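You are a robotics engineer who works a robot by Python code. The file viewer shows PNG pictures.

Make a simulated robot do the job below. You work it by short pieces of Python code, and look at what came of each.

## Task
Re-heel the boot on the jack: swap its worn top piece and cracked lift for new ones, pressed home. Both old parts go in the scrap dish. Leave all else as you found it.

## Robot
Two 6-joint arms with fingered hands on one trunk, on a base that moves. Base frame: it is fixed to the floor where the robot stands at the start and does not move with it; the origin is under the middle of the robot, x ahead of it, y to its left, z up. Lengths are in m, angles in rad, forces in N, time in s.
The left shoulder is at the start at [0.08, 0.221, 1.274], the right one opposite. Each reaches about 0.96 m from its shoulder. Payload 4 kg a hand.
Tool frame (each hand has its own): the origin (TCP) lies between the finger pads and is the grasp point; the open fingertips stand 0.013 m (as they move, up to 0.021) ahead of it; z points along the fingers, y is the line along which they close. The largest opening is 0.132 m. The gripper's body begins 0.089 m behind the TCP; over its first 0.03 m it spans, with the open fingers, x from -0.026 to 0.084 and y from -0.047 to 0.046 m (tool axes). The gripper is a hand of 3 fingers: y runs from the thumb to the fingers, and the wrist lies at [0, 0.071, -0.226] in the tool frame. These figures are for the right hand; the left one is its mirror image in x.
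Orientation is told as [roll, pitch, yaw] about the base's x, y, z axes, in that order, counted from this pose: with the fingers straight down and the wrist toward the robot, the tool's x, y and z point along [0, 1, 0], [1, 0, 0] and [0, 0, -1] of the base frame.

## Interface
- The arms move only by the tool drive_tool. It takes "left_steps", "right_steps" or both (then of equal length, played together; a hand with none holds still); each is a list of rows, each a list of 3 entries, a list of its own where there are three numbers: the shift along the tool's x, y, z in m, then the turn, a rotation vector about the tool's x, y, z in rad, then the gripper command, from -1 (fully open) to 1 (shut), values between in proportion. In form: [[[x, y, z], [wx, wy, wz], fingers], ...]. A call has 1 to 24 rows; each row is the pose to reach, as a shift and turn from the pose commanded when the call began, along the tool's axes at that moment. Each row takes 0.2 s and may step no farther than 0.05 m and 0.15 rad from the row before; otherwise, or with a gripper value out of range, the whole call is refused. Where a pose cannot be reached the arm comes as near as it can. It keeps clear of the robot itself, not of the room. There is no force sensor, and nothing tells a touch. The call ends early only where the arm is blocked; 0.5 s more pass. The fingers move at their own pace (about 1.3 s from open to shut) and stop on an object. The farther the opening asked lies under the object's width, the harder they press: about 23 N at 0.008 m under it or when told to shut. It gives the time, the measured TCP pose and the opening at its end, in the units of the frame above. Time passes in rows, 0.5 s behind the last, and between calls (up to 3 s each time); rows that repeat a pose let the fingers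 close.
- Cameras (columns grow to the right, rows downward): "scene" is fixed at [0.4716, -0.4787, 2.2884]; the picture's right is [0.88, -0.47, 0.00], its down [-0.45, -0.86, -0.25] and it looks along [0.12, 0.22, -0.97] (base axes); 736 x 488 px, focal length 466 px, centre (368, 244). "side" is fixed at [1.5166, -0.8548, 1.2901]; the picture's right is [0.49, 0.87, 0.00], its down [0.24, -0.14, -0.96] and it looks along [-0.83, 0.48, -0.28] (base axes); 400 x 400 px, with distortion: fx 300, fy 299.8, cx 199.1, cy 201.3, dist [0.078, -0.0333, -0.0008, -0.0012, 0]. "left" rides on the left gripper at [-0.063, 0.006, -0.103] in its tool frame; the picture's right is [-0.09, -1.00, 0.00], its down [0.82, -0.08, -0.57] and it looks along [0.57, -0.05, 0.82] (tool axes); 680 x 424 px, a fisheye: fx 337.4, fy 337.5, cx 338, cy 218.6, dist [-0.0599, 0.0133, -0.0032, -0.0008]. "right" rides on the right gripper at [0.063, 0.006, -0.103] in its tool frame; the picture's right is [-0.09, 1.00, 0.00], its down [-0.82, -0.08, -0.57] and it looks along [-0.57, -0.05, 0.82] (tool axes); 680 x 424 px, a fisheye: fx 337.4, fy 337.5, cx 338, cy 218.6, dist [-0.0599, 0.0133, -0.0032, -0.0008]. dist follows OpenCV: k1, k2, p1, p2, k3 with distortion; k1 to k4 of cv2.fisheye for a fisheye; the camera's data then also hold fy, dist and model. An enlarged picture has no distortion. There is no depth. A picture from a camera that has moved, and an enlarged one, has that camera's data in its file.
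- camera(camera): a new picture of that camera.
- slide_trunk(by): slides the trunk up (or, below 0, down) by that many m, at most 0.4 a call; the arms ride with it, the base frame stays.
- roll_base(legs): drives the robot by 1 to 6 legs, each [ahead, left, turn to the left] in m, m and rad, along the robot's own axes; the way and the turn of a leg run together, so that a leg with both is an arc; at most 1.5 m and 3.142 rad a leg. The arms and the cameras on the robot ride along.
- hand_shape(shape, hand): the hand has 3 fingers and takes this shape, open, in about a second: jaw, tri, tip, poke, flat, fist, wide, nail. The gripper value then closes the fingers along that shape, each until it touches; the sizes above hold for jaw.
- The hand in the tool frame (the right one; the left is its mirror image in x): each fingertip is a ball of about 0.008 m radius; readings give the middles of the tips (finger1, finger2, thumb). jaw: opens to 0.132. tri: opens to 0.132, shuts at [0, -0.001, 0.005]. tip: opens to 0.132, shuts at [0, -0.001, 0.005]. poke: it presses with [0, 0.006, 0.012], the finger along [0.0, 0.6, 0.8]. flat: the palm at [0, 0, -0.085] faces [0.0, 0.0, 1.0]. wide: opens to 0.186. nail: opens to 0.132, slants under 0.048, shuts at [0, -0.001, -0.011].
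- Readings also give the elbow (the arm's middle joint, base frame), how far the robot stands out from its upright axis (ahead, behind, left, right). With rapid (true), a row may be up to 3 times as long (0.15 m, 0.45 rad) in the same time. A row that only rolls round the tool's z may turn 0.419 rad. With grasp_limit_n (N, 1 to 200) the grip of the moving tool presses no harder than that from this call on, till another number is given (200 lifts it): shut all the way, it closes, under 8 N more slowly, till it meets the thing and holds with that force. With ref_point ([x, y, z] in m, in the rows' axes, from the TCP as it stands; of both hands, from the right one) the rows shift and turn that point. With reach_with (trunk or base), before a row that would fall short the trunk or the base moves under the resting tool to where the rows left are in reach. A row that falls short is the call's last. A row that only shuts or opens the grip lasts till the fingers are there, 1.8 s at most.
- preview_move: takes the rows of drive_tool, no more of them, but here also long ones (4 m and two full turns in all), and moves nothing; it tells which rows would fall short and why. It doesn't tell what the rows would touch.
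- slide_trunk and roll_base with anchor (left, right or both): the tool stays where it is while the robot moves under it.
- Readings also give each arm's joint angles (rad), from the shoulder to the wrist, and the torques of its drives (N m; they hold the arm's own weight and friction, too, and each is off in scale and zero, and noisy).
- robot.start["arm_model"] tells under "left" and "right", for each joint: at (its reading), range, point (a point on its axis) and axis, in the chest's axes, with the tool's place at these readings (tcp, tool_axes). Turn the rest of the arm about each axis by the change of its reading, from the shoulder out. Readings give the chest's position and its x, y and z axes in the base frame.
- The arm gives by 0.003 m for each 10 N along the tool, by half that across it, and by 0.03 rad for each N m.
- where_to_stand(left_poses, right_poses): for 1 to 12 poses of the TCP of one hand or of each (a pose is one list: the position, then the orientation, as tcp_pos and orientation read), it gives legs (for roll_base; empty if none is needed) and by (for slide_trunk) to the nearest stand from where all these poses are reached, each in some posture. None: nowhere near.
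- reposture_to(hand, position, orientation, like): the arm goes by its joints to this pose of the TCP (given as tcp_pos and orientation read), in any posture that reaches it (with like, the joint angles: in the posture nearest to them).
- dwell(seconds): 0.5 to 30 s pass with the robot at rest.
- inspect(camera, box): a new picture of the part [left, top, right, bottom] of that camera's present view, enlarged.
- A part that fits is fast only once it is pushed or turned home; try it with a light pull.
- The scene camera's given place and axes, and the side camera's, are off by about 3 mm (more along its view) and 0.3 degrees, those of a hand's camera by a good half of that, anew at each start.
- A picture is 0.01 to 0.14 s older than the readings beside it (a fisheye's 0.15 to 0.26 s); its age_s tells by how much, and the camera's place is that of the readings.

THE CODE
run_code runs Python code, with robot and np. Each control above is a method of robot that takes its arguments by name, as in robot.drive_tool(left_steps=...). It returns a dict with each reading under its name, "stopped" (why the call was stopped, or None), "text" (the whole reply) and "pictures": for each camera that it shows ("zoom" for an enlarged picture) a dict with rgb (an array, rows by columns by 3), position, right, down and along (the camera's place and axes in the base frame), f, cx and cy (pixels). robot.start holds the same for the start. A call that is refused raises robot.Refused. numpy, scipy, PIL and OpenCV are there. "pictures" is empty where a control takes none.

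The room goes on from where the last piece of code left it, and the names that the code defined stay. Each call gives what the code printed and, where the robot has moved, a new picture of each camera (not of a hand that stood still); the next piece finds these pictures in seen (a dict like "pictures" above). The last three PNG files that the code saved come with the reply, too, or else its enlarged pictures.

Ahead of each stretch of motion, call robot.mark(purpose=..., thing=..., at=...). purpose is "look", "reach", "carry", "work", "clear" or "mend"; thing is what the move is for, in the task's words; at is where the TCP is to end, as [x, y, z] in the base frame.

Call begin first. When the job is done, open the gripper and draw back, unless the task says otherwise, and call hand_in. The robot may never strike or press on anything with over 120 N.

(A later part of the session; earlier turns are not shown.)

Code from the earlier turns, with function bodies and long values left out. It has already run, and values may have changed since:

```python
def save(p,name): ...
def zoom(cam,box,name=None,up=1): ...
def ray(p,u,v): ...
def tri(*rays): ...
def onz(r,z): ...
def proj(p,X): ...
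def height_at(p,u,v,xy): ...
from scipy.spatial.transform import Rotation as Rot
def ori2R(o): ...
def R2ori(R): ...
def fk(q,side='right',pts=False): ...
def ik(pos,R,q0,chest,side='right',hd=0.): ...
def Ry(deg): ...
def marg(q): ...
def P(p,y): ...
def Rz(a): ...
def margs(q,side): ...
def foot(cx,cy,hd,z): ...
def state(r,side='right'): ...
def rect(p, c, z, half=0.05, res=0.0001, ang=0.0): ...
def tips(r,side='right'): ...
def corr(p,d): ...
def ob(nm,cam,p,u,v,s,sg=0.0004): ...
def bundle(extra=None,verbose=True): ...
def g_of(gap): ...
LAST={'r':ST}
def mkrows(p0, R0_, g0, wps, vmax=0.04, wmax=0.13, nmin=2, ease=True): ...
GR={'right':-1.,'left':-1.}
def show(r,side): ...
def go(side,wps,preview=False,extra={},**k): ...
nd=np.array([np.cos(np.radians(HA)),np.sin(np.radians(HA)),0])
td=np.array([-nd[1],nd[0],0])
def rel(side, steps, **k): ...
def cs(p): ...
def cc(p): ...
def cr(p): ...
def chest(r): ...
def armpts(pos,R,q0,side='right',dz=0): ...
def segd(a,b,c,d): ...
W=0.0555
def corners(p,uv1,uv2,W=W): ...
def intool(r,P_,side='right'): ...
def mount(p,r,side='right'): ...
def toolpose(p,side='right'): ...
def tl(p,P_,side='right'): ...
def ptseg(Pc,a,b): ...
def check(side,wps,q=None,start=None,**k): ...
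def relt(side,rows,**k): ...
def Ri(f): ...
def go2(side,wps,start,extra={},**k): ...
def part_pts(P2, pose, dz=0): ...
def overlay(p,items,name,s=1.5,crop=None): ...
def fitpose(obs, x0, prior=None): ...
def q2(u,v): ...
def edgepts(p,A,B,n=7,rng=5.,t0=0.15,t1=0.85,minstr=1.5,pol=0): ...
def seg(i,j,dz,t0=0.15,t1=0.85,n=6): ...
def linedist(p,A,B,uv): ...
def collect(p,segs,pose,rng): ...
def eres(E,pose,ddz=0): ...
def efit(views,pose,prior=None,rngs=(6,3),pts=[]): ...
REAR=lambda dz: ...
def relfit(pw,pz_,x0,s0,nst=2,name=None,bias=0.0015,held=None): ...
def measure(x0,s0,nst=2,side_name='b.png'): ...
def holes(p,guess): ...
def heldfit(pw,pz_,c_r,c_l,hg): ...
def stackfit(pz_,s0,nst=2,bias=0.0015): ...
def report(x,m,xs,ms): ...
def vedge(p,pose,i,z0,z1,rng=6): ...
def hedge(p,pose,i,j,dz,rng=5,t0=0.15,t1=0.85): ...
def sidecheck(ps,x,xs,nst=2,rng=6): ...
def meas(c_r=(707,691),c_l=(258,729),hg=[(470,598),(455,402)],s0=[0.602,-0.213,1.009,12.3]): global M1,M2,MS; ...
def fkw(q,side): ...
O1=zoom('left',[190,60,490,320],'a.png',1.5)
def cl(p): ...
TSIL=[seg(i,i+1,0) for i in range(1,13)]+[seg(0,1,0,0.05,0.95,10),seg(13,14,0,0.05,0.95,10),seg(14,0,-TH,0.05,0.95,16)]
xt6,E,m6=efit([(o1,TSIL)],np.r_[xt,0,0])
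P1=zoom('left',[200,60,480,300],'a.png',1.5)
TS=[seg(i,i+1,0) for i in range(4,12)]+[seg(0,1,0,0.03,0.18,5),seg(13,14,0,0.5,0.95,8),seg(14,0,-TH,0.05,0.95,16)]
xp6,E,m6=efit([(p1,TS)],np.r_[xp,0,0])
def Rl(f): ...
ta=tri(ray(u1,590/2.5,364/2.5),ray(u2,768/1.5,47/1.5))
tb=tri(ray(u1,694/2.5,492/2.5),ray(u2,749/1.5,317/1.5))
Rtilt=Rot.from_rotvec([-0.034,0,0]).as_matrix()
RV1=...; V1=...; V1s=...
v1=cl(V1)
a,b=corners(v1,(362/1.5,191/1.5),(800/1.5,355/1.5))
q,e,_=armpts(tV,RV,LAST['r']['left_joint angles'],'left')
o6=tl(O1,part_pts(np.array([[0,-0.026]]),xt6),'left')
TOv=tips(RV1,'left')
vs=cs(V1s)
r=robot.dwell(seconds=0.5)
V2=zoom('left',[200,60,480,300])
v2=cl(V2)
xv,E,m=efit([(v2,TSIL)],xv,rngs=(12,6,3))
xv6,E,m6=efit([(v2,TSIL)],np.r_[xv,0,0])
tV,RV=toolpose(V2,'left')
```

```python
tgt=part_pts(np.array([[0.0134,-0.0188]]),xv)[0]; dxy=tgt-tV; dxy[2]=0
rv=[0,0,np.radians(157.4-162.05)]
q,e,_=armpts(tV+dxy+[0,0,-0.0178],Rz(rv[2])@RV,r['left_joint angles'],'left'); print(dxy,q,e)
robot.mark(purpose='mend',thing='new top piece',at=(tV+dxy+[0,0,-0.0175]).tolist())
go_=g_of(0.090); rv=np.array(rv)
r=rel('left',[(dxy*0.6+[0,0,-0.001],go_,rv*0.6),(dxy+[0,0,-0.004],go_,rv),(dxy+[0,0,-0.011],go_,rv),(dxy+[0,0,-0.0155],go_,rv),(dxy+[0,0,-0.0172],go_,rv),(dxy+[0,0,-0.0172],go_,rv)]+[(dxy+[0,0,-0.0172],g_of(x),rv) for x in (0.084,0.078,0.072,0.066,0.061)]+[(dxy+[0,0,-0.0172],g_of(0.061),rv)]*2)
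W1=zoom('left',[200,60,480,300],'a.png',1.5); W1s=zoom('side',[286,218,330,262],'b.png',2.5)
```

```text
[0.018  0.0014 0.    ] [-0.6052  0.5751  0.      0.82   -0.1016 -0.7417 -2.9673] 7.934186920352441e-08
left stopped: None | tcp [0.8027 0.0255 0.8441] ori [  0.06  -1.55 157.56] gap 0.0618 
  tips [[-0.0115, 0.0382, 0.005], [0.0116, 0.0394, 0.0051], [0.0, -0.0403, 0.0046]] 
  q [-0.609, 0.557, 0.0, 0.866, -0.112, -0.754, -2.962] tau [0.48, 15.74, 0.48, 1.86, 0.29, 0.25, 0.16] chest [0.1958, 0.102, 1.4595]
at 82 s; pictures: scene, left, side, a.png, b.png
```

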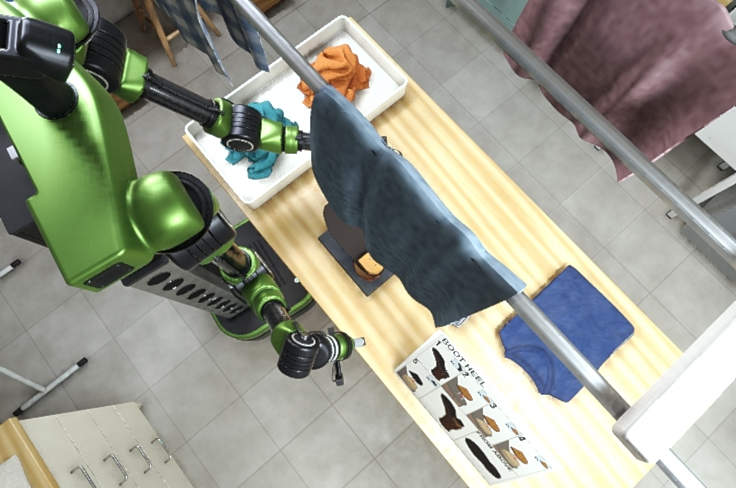

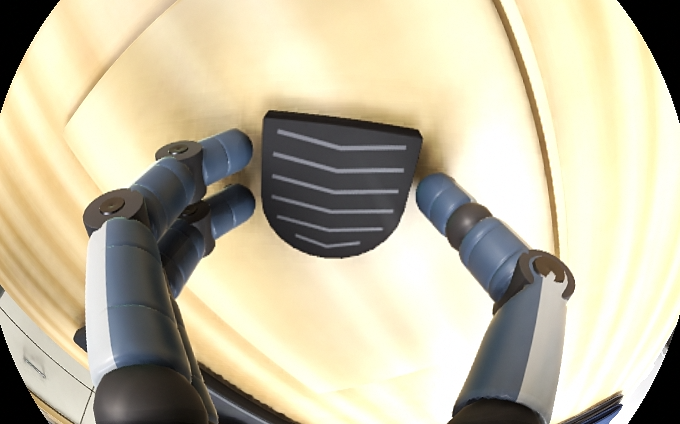

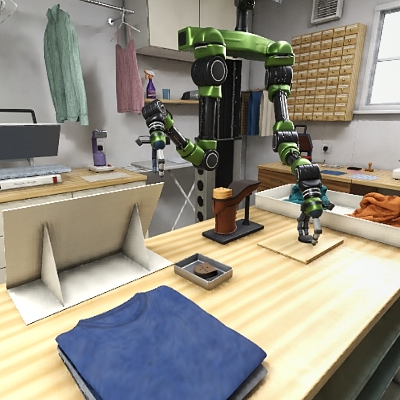

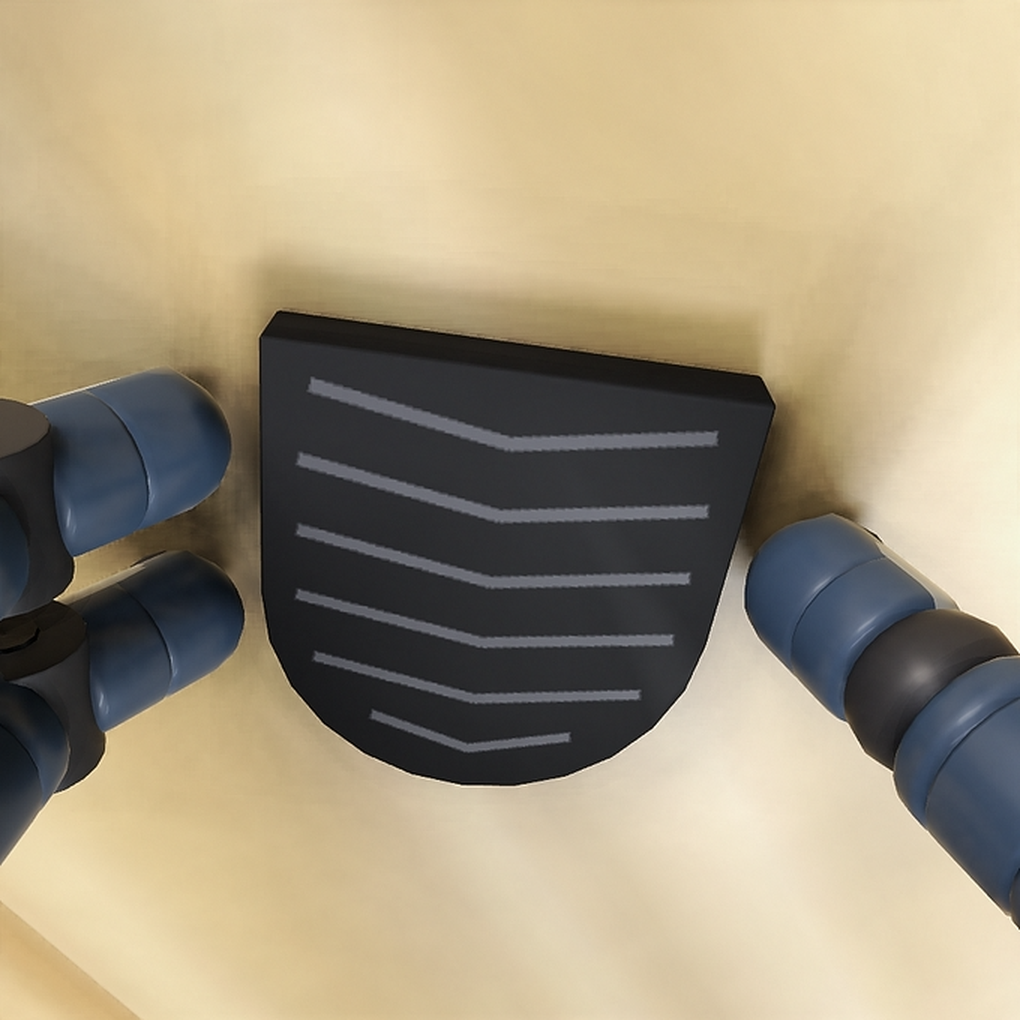

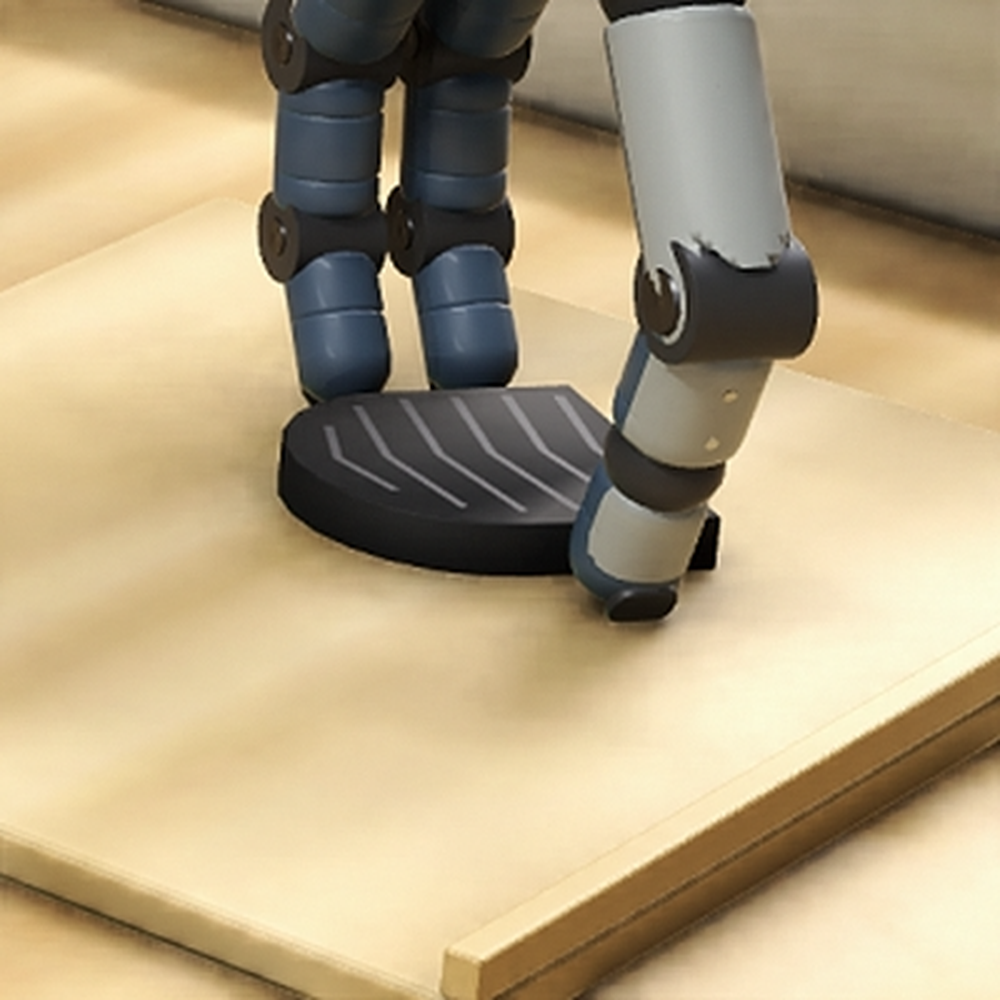

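```python
def topfit(p,cl_=(250,333),cr_=(771,392),hd=None):
    p=cl(p); a,b=corners(p,np.array(cl_)/1.5,np.array(cr_)/1.5)
    x,E,m=efit([(p,TS)],np.r_[(a+b)/2,np.degrees(np.arctan2(*(b-a)[[1,0]]))],rngs=(10,5,3)); x6,E,m6=efit([(p,TS)],np.r_[x,0,0],rngs=(4,3))
    return x6,m6
def inhand(p,x6):
    return tl(p,part_pts(np.array([[-W/2,-0.014],[-W/2,-0.036],[W/2,-0.026],[0,0]]),x6),'left')*1e3
x6,m6=topfit(W1,(260,338),(775,408)); print(x6,m6*1e3,'\n',inhand(W1,x6).round(2))
g=g_of(0.044)
r=rel('left',[([0,0,0],g),([0,0,0],g),([0,0,0],g),([0,0,0],g)],grasp_limit_n=7)
W2=zoom('left',[200,60,480,300],'a.png',1.5); W2s=zoom('side',[286,218,330,262],'b.png',2.5)
x6,m6=topfit(W2,(256,336),(773,400)); print(x6,m6*1e3,'\n',inhand(W2,x6).round(2))
```

```text
[  0.8127   0.0455   0.8383 -24.236    0.0024  -0.0093] 0.00705018481056653 
 [[-10.26  27.12   6.04]
 [ 11.73  27.83   6.17]
 [  3.55 -27.93   4.16]
 [-23.34  -1.05   4.97]]
left stopped: None | tcp [0.8055 0.0252 0.8443] ori [  0.06  -1.55 157.56] gap 0.0523 
  tips [[-0.0116, 0.0321, 0.005], [0.0121, 0.0317, 0.0052], [0.0, -0.0373, 0.0046]] 
  q [-0.609, 0.56, 0.0, 0.86, -0.112, -0.752, -2.962] tau [0.1, 14.97, 0.51, 1.34, 0.43, -0.56, 0.12] chest [0.1957, 0.1005, 1.4584]
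[  0.8172   0.0451   0.8396 -24.5276   0.0065  -0.0071] 0.008939655792227398 
 [[-10.48  24.56   5.39]
 [ 11.5   25.38   5.62]
 [  3.61 -30.42   3.62]
 [-23.42  -3.68   4.3 ]]
at 84 s; pictures: scene, left, side, a.png, b.png
```

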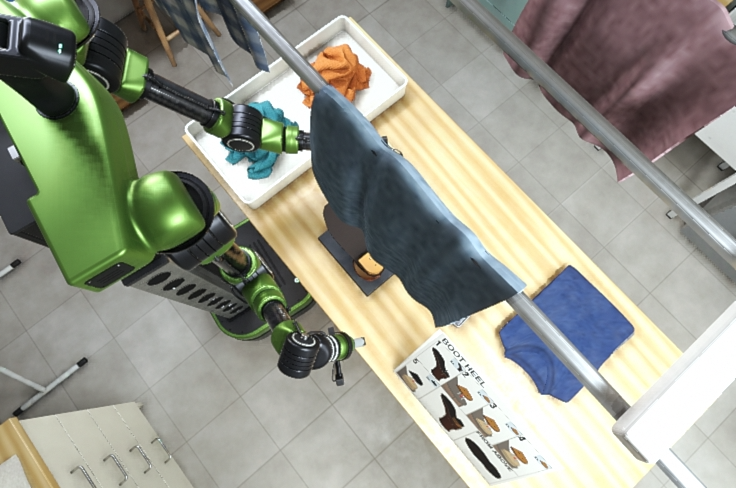

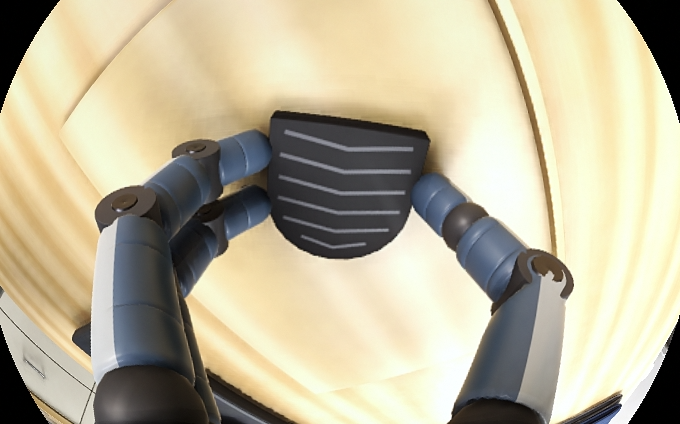

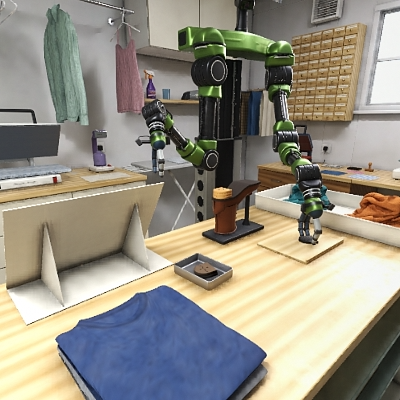

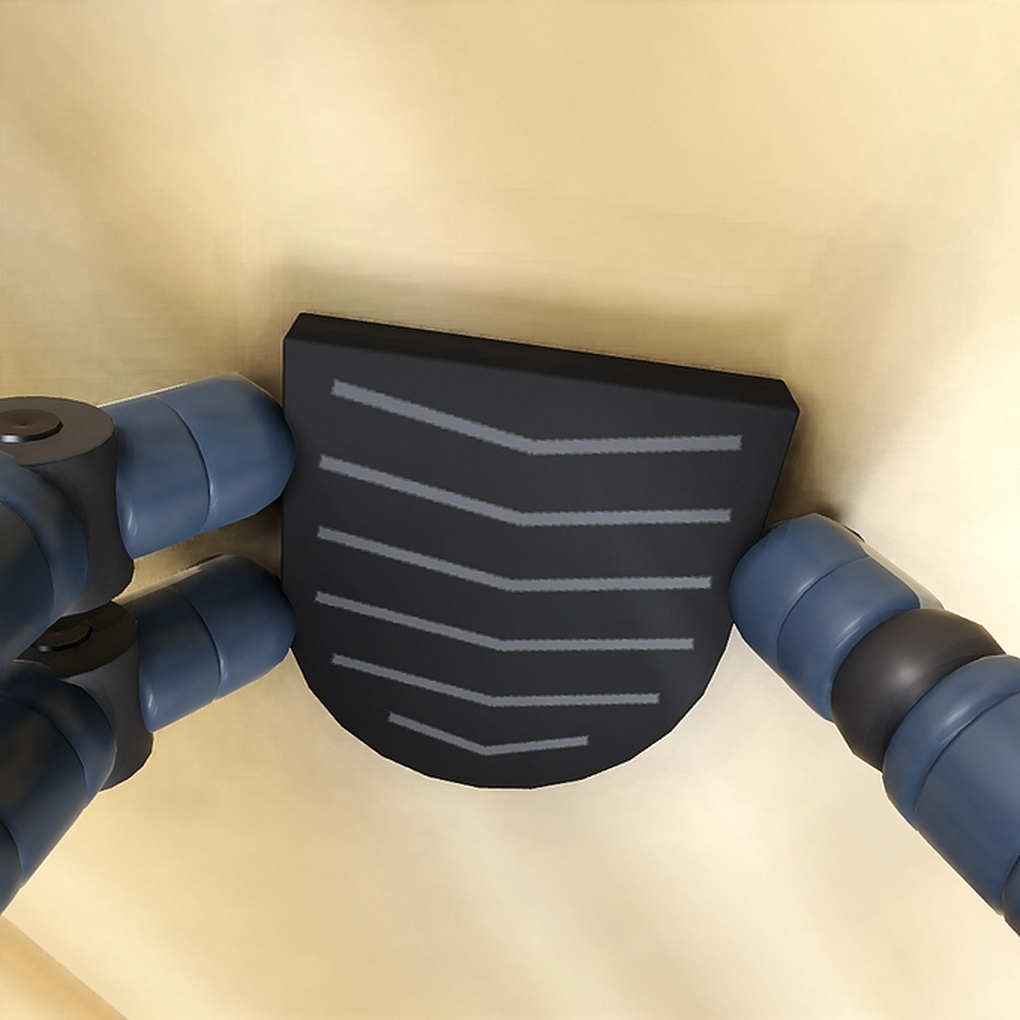

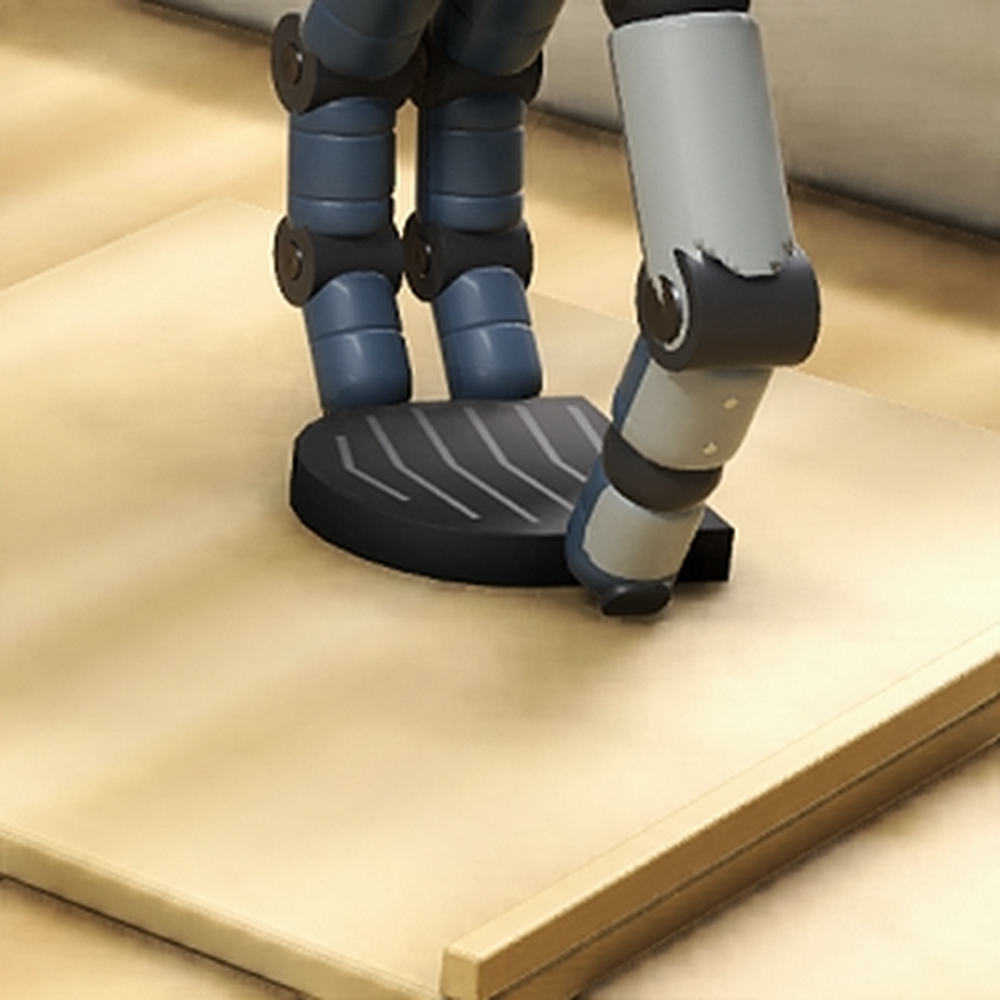

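```python
rv=[0.027,0,0]; sh=[0,0.0008,0.0008]
r=relt('left',[([0,0,0],[0,0,0],g_of(0.058)),(sh,rv,g_of(0.058)),(sh,rv,g_of(0.058)),(sh,rv,g_of(0.058)),(sh,rv,g_of(0.044)),(sh,rv,g_of(0.044)),(sh,rv,g_of(0.044)),(sh,rv,g_of(0.044))],grasp_limit_n=7)
W3=zoom('left',[200,60,480,300],'a.png',1.5); W3s=zoom('side',[286,218,330,262],'b.png',2.5)
x6,m6=topfit(W3,(275,338),(790,405)); print(x6,m6*1e3,'\n',inhand(W3,x6).round(2))
```

```text
left stopped: None | tcp [0.804  0.0249 0.8436] ori [  0.17  -0.29 157.33] gap 0.0524 
  tips [[-0.0125, 0.0306, 0.005], [0.0121, 0.0317, 0.0052], [0.0, -0.0373, 0.0046]] 
  q [-0.607, 0.538, 0.0, 0.892, -0.113, -0.742, -2.96] tau [0.55, 15.68, 0.43, 1.74, 0.25, 0.0, 0.13] chest [0.1952, 0.1006, 1.4584]
[  0.8157   0.0454   0.8383 -24.6302   0.0071  -0.0052] 0.008674562569628553 
 [[-10.47  24.07   4.22]
 [ 11.51  24.89   4.49]
 [  3.6  -30.94   3.74]
 [-23.42  -4.18   3.74]]
at 86 s; pictures: scene, side, a.png, b.png
```

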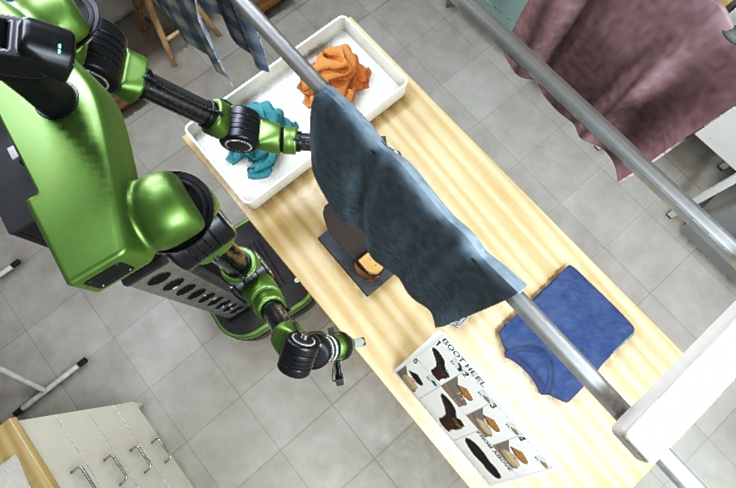

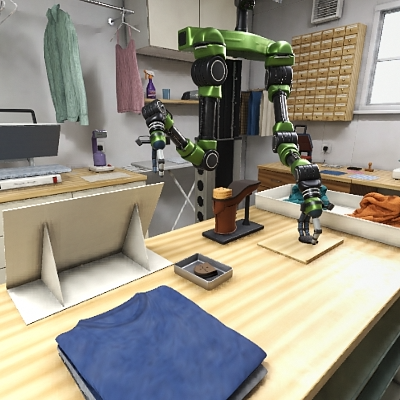

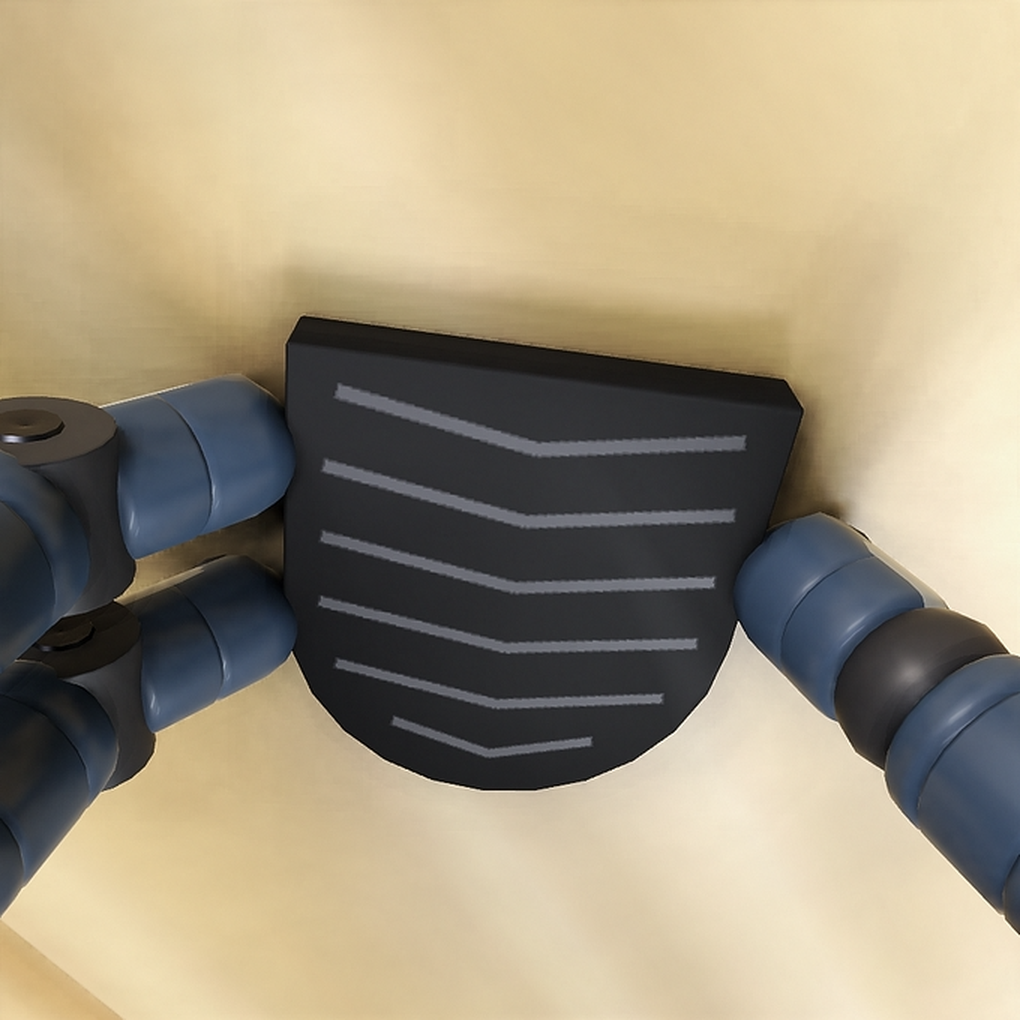

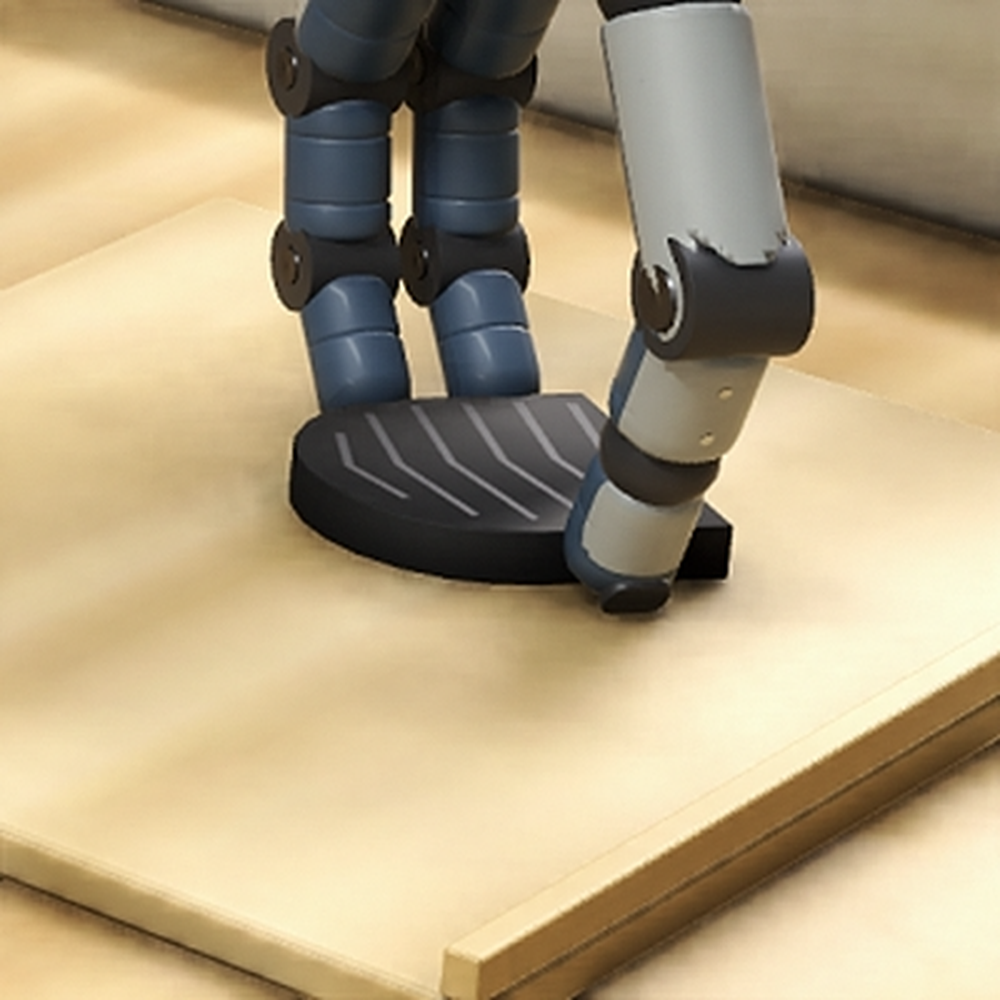

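```python
robot.mark(purpose='carry',thing='new top piece',at=[0.607,-0.237,1.035])
g=GR['left']
r=rel('left',[([0,0,z],g) for z in (0.003,0.008,0.014,0.014)])
W4=zoom('left',[200,60,480,300]); x6,m6=topfit(W4,(286,345),(803,410)); print(m6*1e3,'\n',inhand(W4,x6).round(2))
r=robot.dwell(seconds=1.5); LAST['r']=r; show(r,'left')
W5=zoom('left',[200,60,480,300],'a.png',1.5); W5s=zoom('side',[286,218,330,262],'b.png',2.5)
x6,m6=topfit(W5,(286,345),(803,410)); print(x6,m6*1e3,'\n',inhand(W5,x6).round(2))
```

```text
left stopped: None | tcp [0.8014 0.0268 0.8544] ori [  0.29  -0.63 157.45] gap 0.052 
  tips [[-0.0125, 0.0306, 0.005], [0.0121, 0.0317, 0.0052], [0.0, -0.0373, 0.0046]] 
  q [-0.609, 0.522, 0.0, 0.956, -0.108, -0.794, -2.965] tau [-0.18, 18.71, 0.49, 4.43, 0.25, 0.33, 0.17] chest [0.196, 0.1006, 1.4583]
0.008817551661245005 
 [[-10.5   23.88   4.22]
 [ 11.49  24.68   4.57]
 [  3.52 -31.15   4.03]
 [-23.47  -4.36   3.81]]
left stopped: None | tcp [0.8013 0.0267 0.8547] ori [  0.17  -0.63 157.45] gap 0.052 
  tips [[-0.0125, 0.0306, 0.005], [0.0121, 0.0317, 0.0052], [0.0, -0.0373, 0.0046]] 
  q [-0.611, 0.522, 0.0, 0.956, -0.11, -0.794, -2.965] tau [0.3, 19.14, 0.47, 4.17, 0.29, 0.41, 0.15] chest [0.1959, 0.1006, 1.4583]
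[  0.8142   0.0458   0.8505 -24.4037   0.0112   0.0048] 0.008889834655072438 
 [[-10.49  23.88   4.22]
 [ 11.49  24.68   4.57]
 [  3.52 -31.15   4.04]
 [-23.47  -4.36   3.81]]
at 89 s; pictures: scene, left, side, a.png, b.png
```

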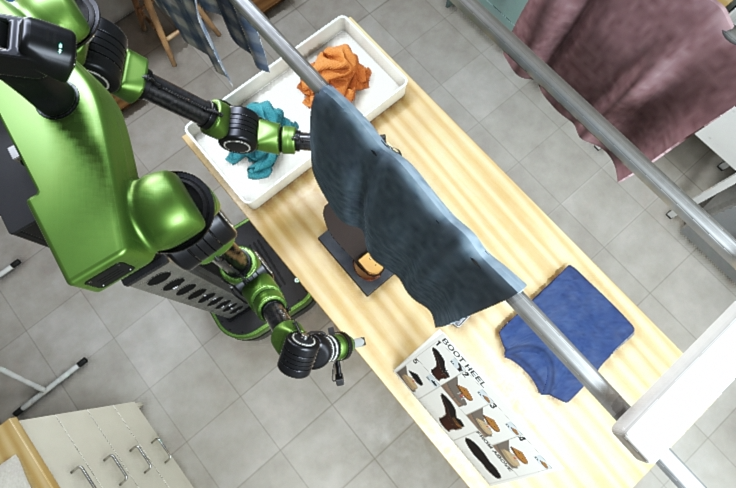

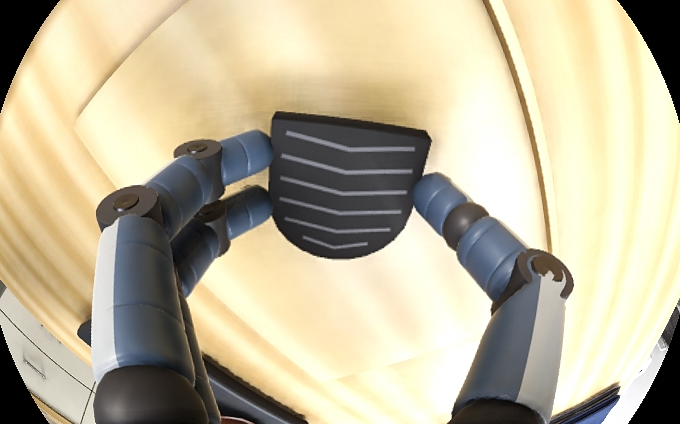

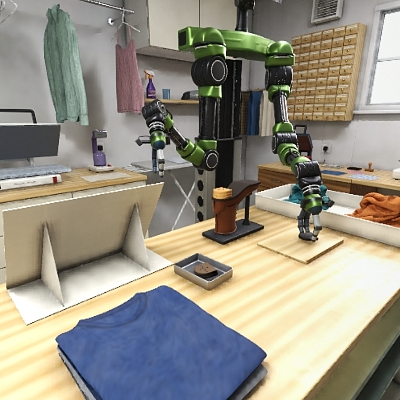

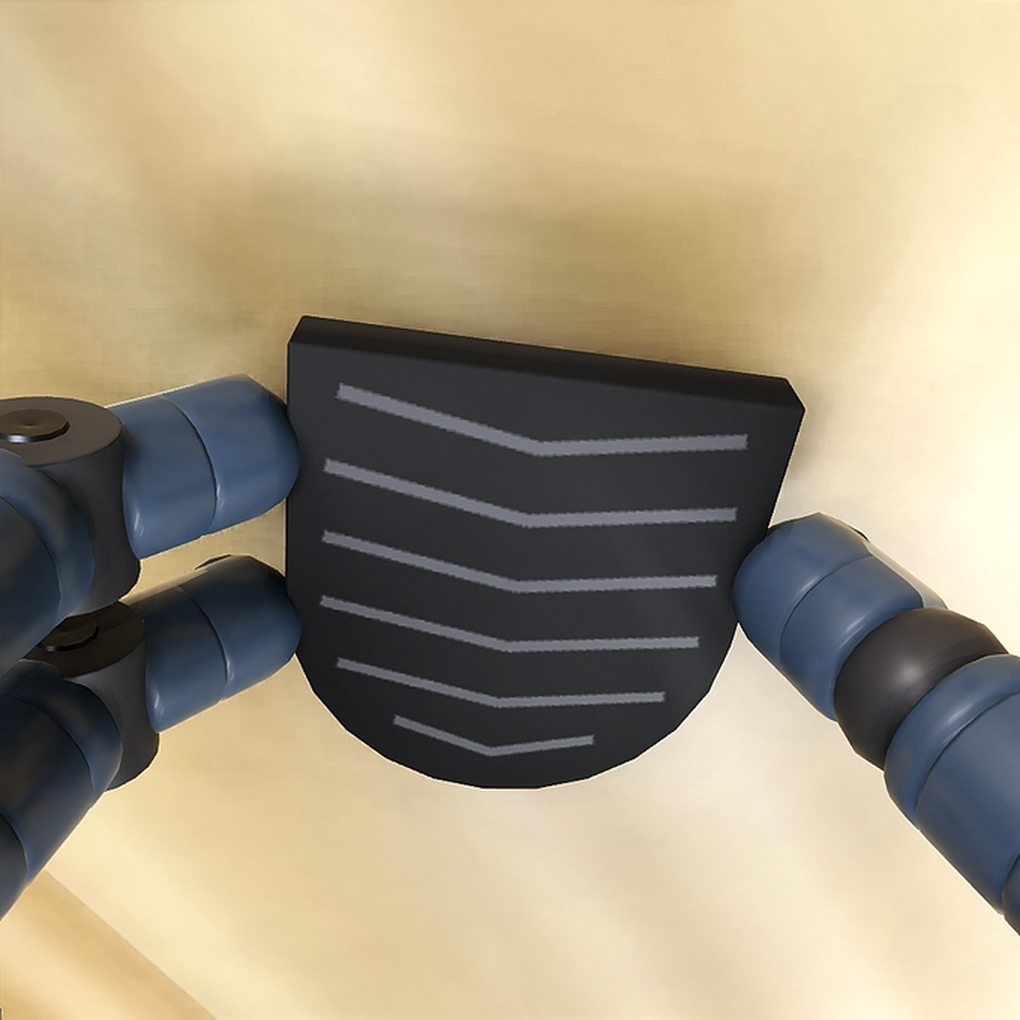

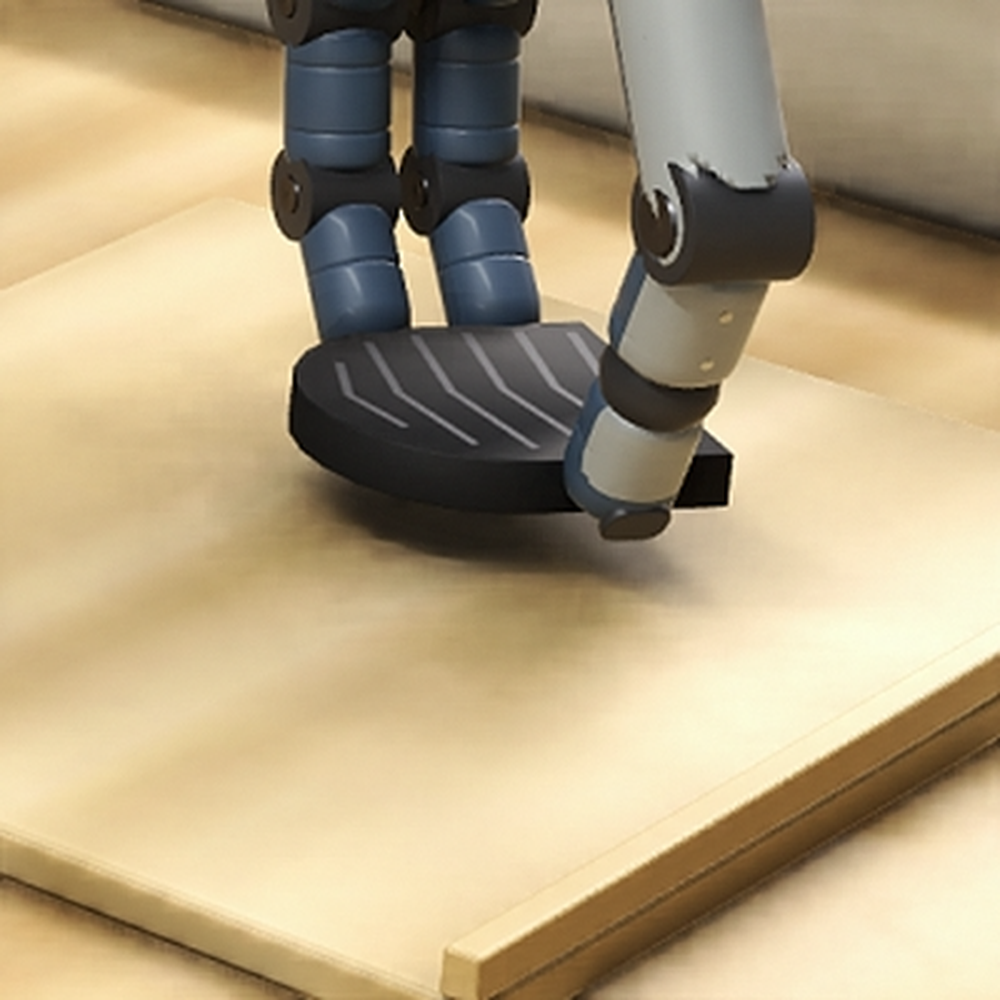

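```python
tW,RW=toolpose(W5,'left'); midL=tl(W5,x6[:3],'left'); dA=12.2-x6[3]
def Rl(f): return Rot.from_rotvec(-0.010*f*td).as_matrix()@Rz(np.radians(dA*f))@RW
PTl=np.array([0.6027,-0.2131,1.0375])-Rl(1)@midL; print(PTl,np.degrees(R2ori(Rl(1))))
g=GR['left']
st=((tW+state(LAST['r'],'left')[0])/2,RW)
wl=[([0.797,0.012,0.89],Rl(0.08),g,0.02),([0.778,-0.035,0.95],Rl(0.35),g,0.025)]
r=go2('left',wl,st)
W6=zoom('left',[200,60,480,300],'a.png',1.5); xa,m6=topfit(W6,(288,345),(805,410)); print(m6*1e3,'\n',inhand(W6,xa).round(2))
```

```text
[ 0.6043 -0.2369  1.0414] [   0.2608   -0.0989 -165.7094]
left stopped: None | tcp [ 0.7768 -0.0335  0.9483] ori [  0.06  -0.46 170.11] gap 0.052 
  tips [[-0.0125, 0.0306, 0.005], [0.0121, 0.0317, 0.0052], [0.0, -0.0373, 0.0046]] 
  q [-0.745, 0.555, 0.0, 1.173, -0.333, -1.117, -2.606] tau [-0.06, 20.3, 0.46, 4.0, 0.0, 0.27, 0.19] chest [0.1958, 0.1001, 1.4583]
0.009228038810513699 
 [[-10.47  23.84   4.29]
 [ 11.51  24.64   4.62]
 [  3.56 -31.19   4.21]
 [-23.44  -4.41   3.95]]
at 91 s; pictures: scene, left, side, a.png
```

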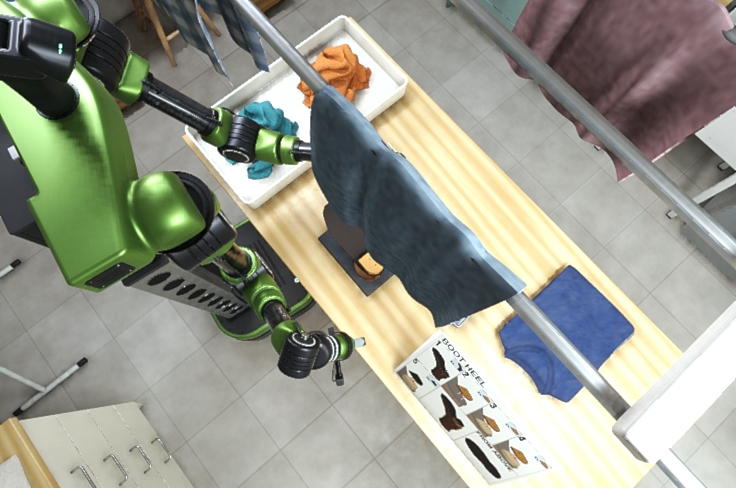

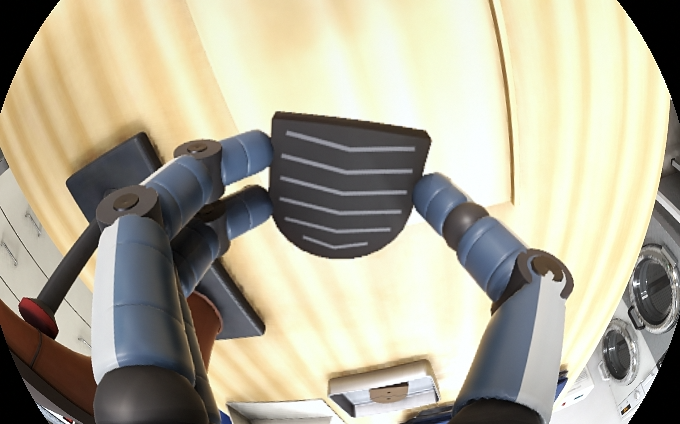

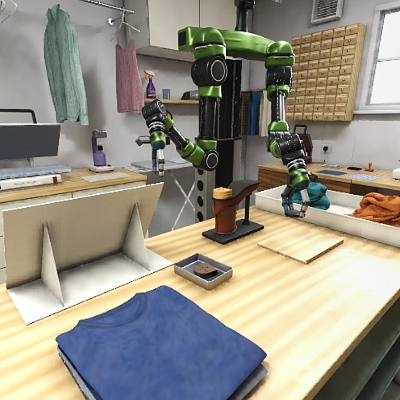

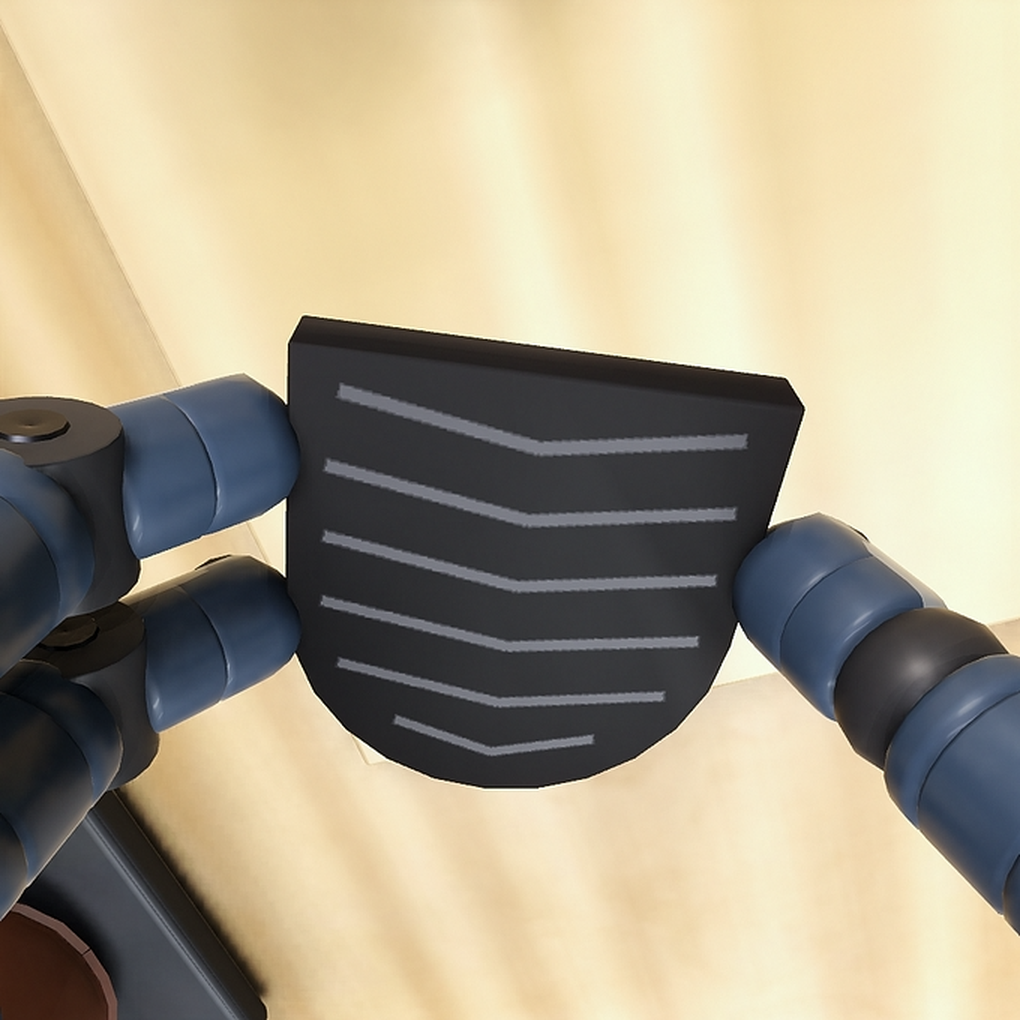

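```python
short=0.001*nd+0.0012*td
wl=[([0.745,-0.10,1.035],Rl(0.65),g,0.028),([0.665,-0.195,1.06],Rl(0.95),g,0.028),(PTl+short*1.6+[0,0,0.011],Rl(1),g,0.024),(PTl+short,Rl(1),g,0.01)]
st=(np.array([0.7772,-0.034,0.949]),Rl(0.35))
rows=mkrows(st[0],st[1],g,wl); rows+=[rows[-1]]*2
for row in rows[3:9]: print((st[0]+st[1]@row[0]).round(3))
r=robot.drive_tool(left_steps=rows); LAST['r']=r; show(r,'left')
X1=zoom('left',[200,60,480,300],'a.png',1.5); X1s=zoom('side',[200,162,248,210],'b.png',2.5); X1r=zoom('right',[175,300,285,410],'c.png',1.5)
```

```text
[ 0.751 -0.089  1.028]
[ 0.741 -0.107  1.038]
[ 0.726 -0.128  1.046]
[ 0.708 -0.15   1.053]
[ 0.689 -0.172  1.058]
[ 0.67  -0.191  1.06 ]
left stopped: None | tcp [ 0.6065 -0.2348  1.0416] ori [  -0.11   -0.17 -166.33] gap 0.0519 
  tips [[-0.0125, 0.0306, 0.005], [0.0121, 0.0317, 0.0052], [0.0, -0.0373, 0.0046]] 
  q [-1.208, 0.829, 0.0, 0.955, -0.679, -1.599, -1.871] tau [0.1, 23.19, 0.44, 3.91, -0.09, 0.13, 0.17] chest [0.1953, 0.1002, 1.4589]
at 94 s; pictures: scene, left, side, a.png, b.png, c.png
```

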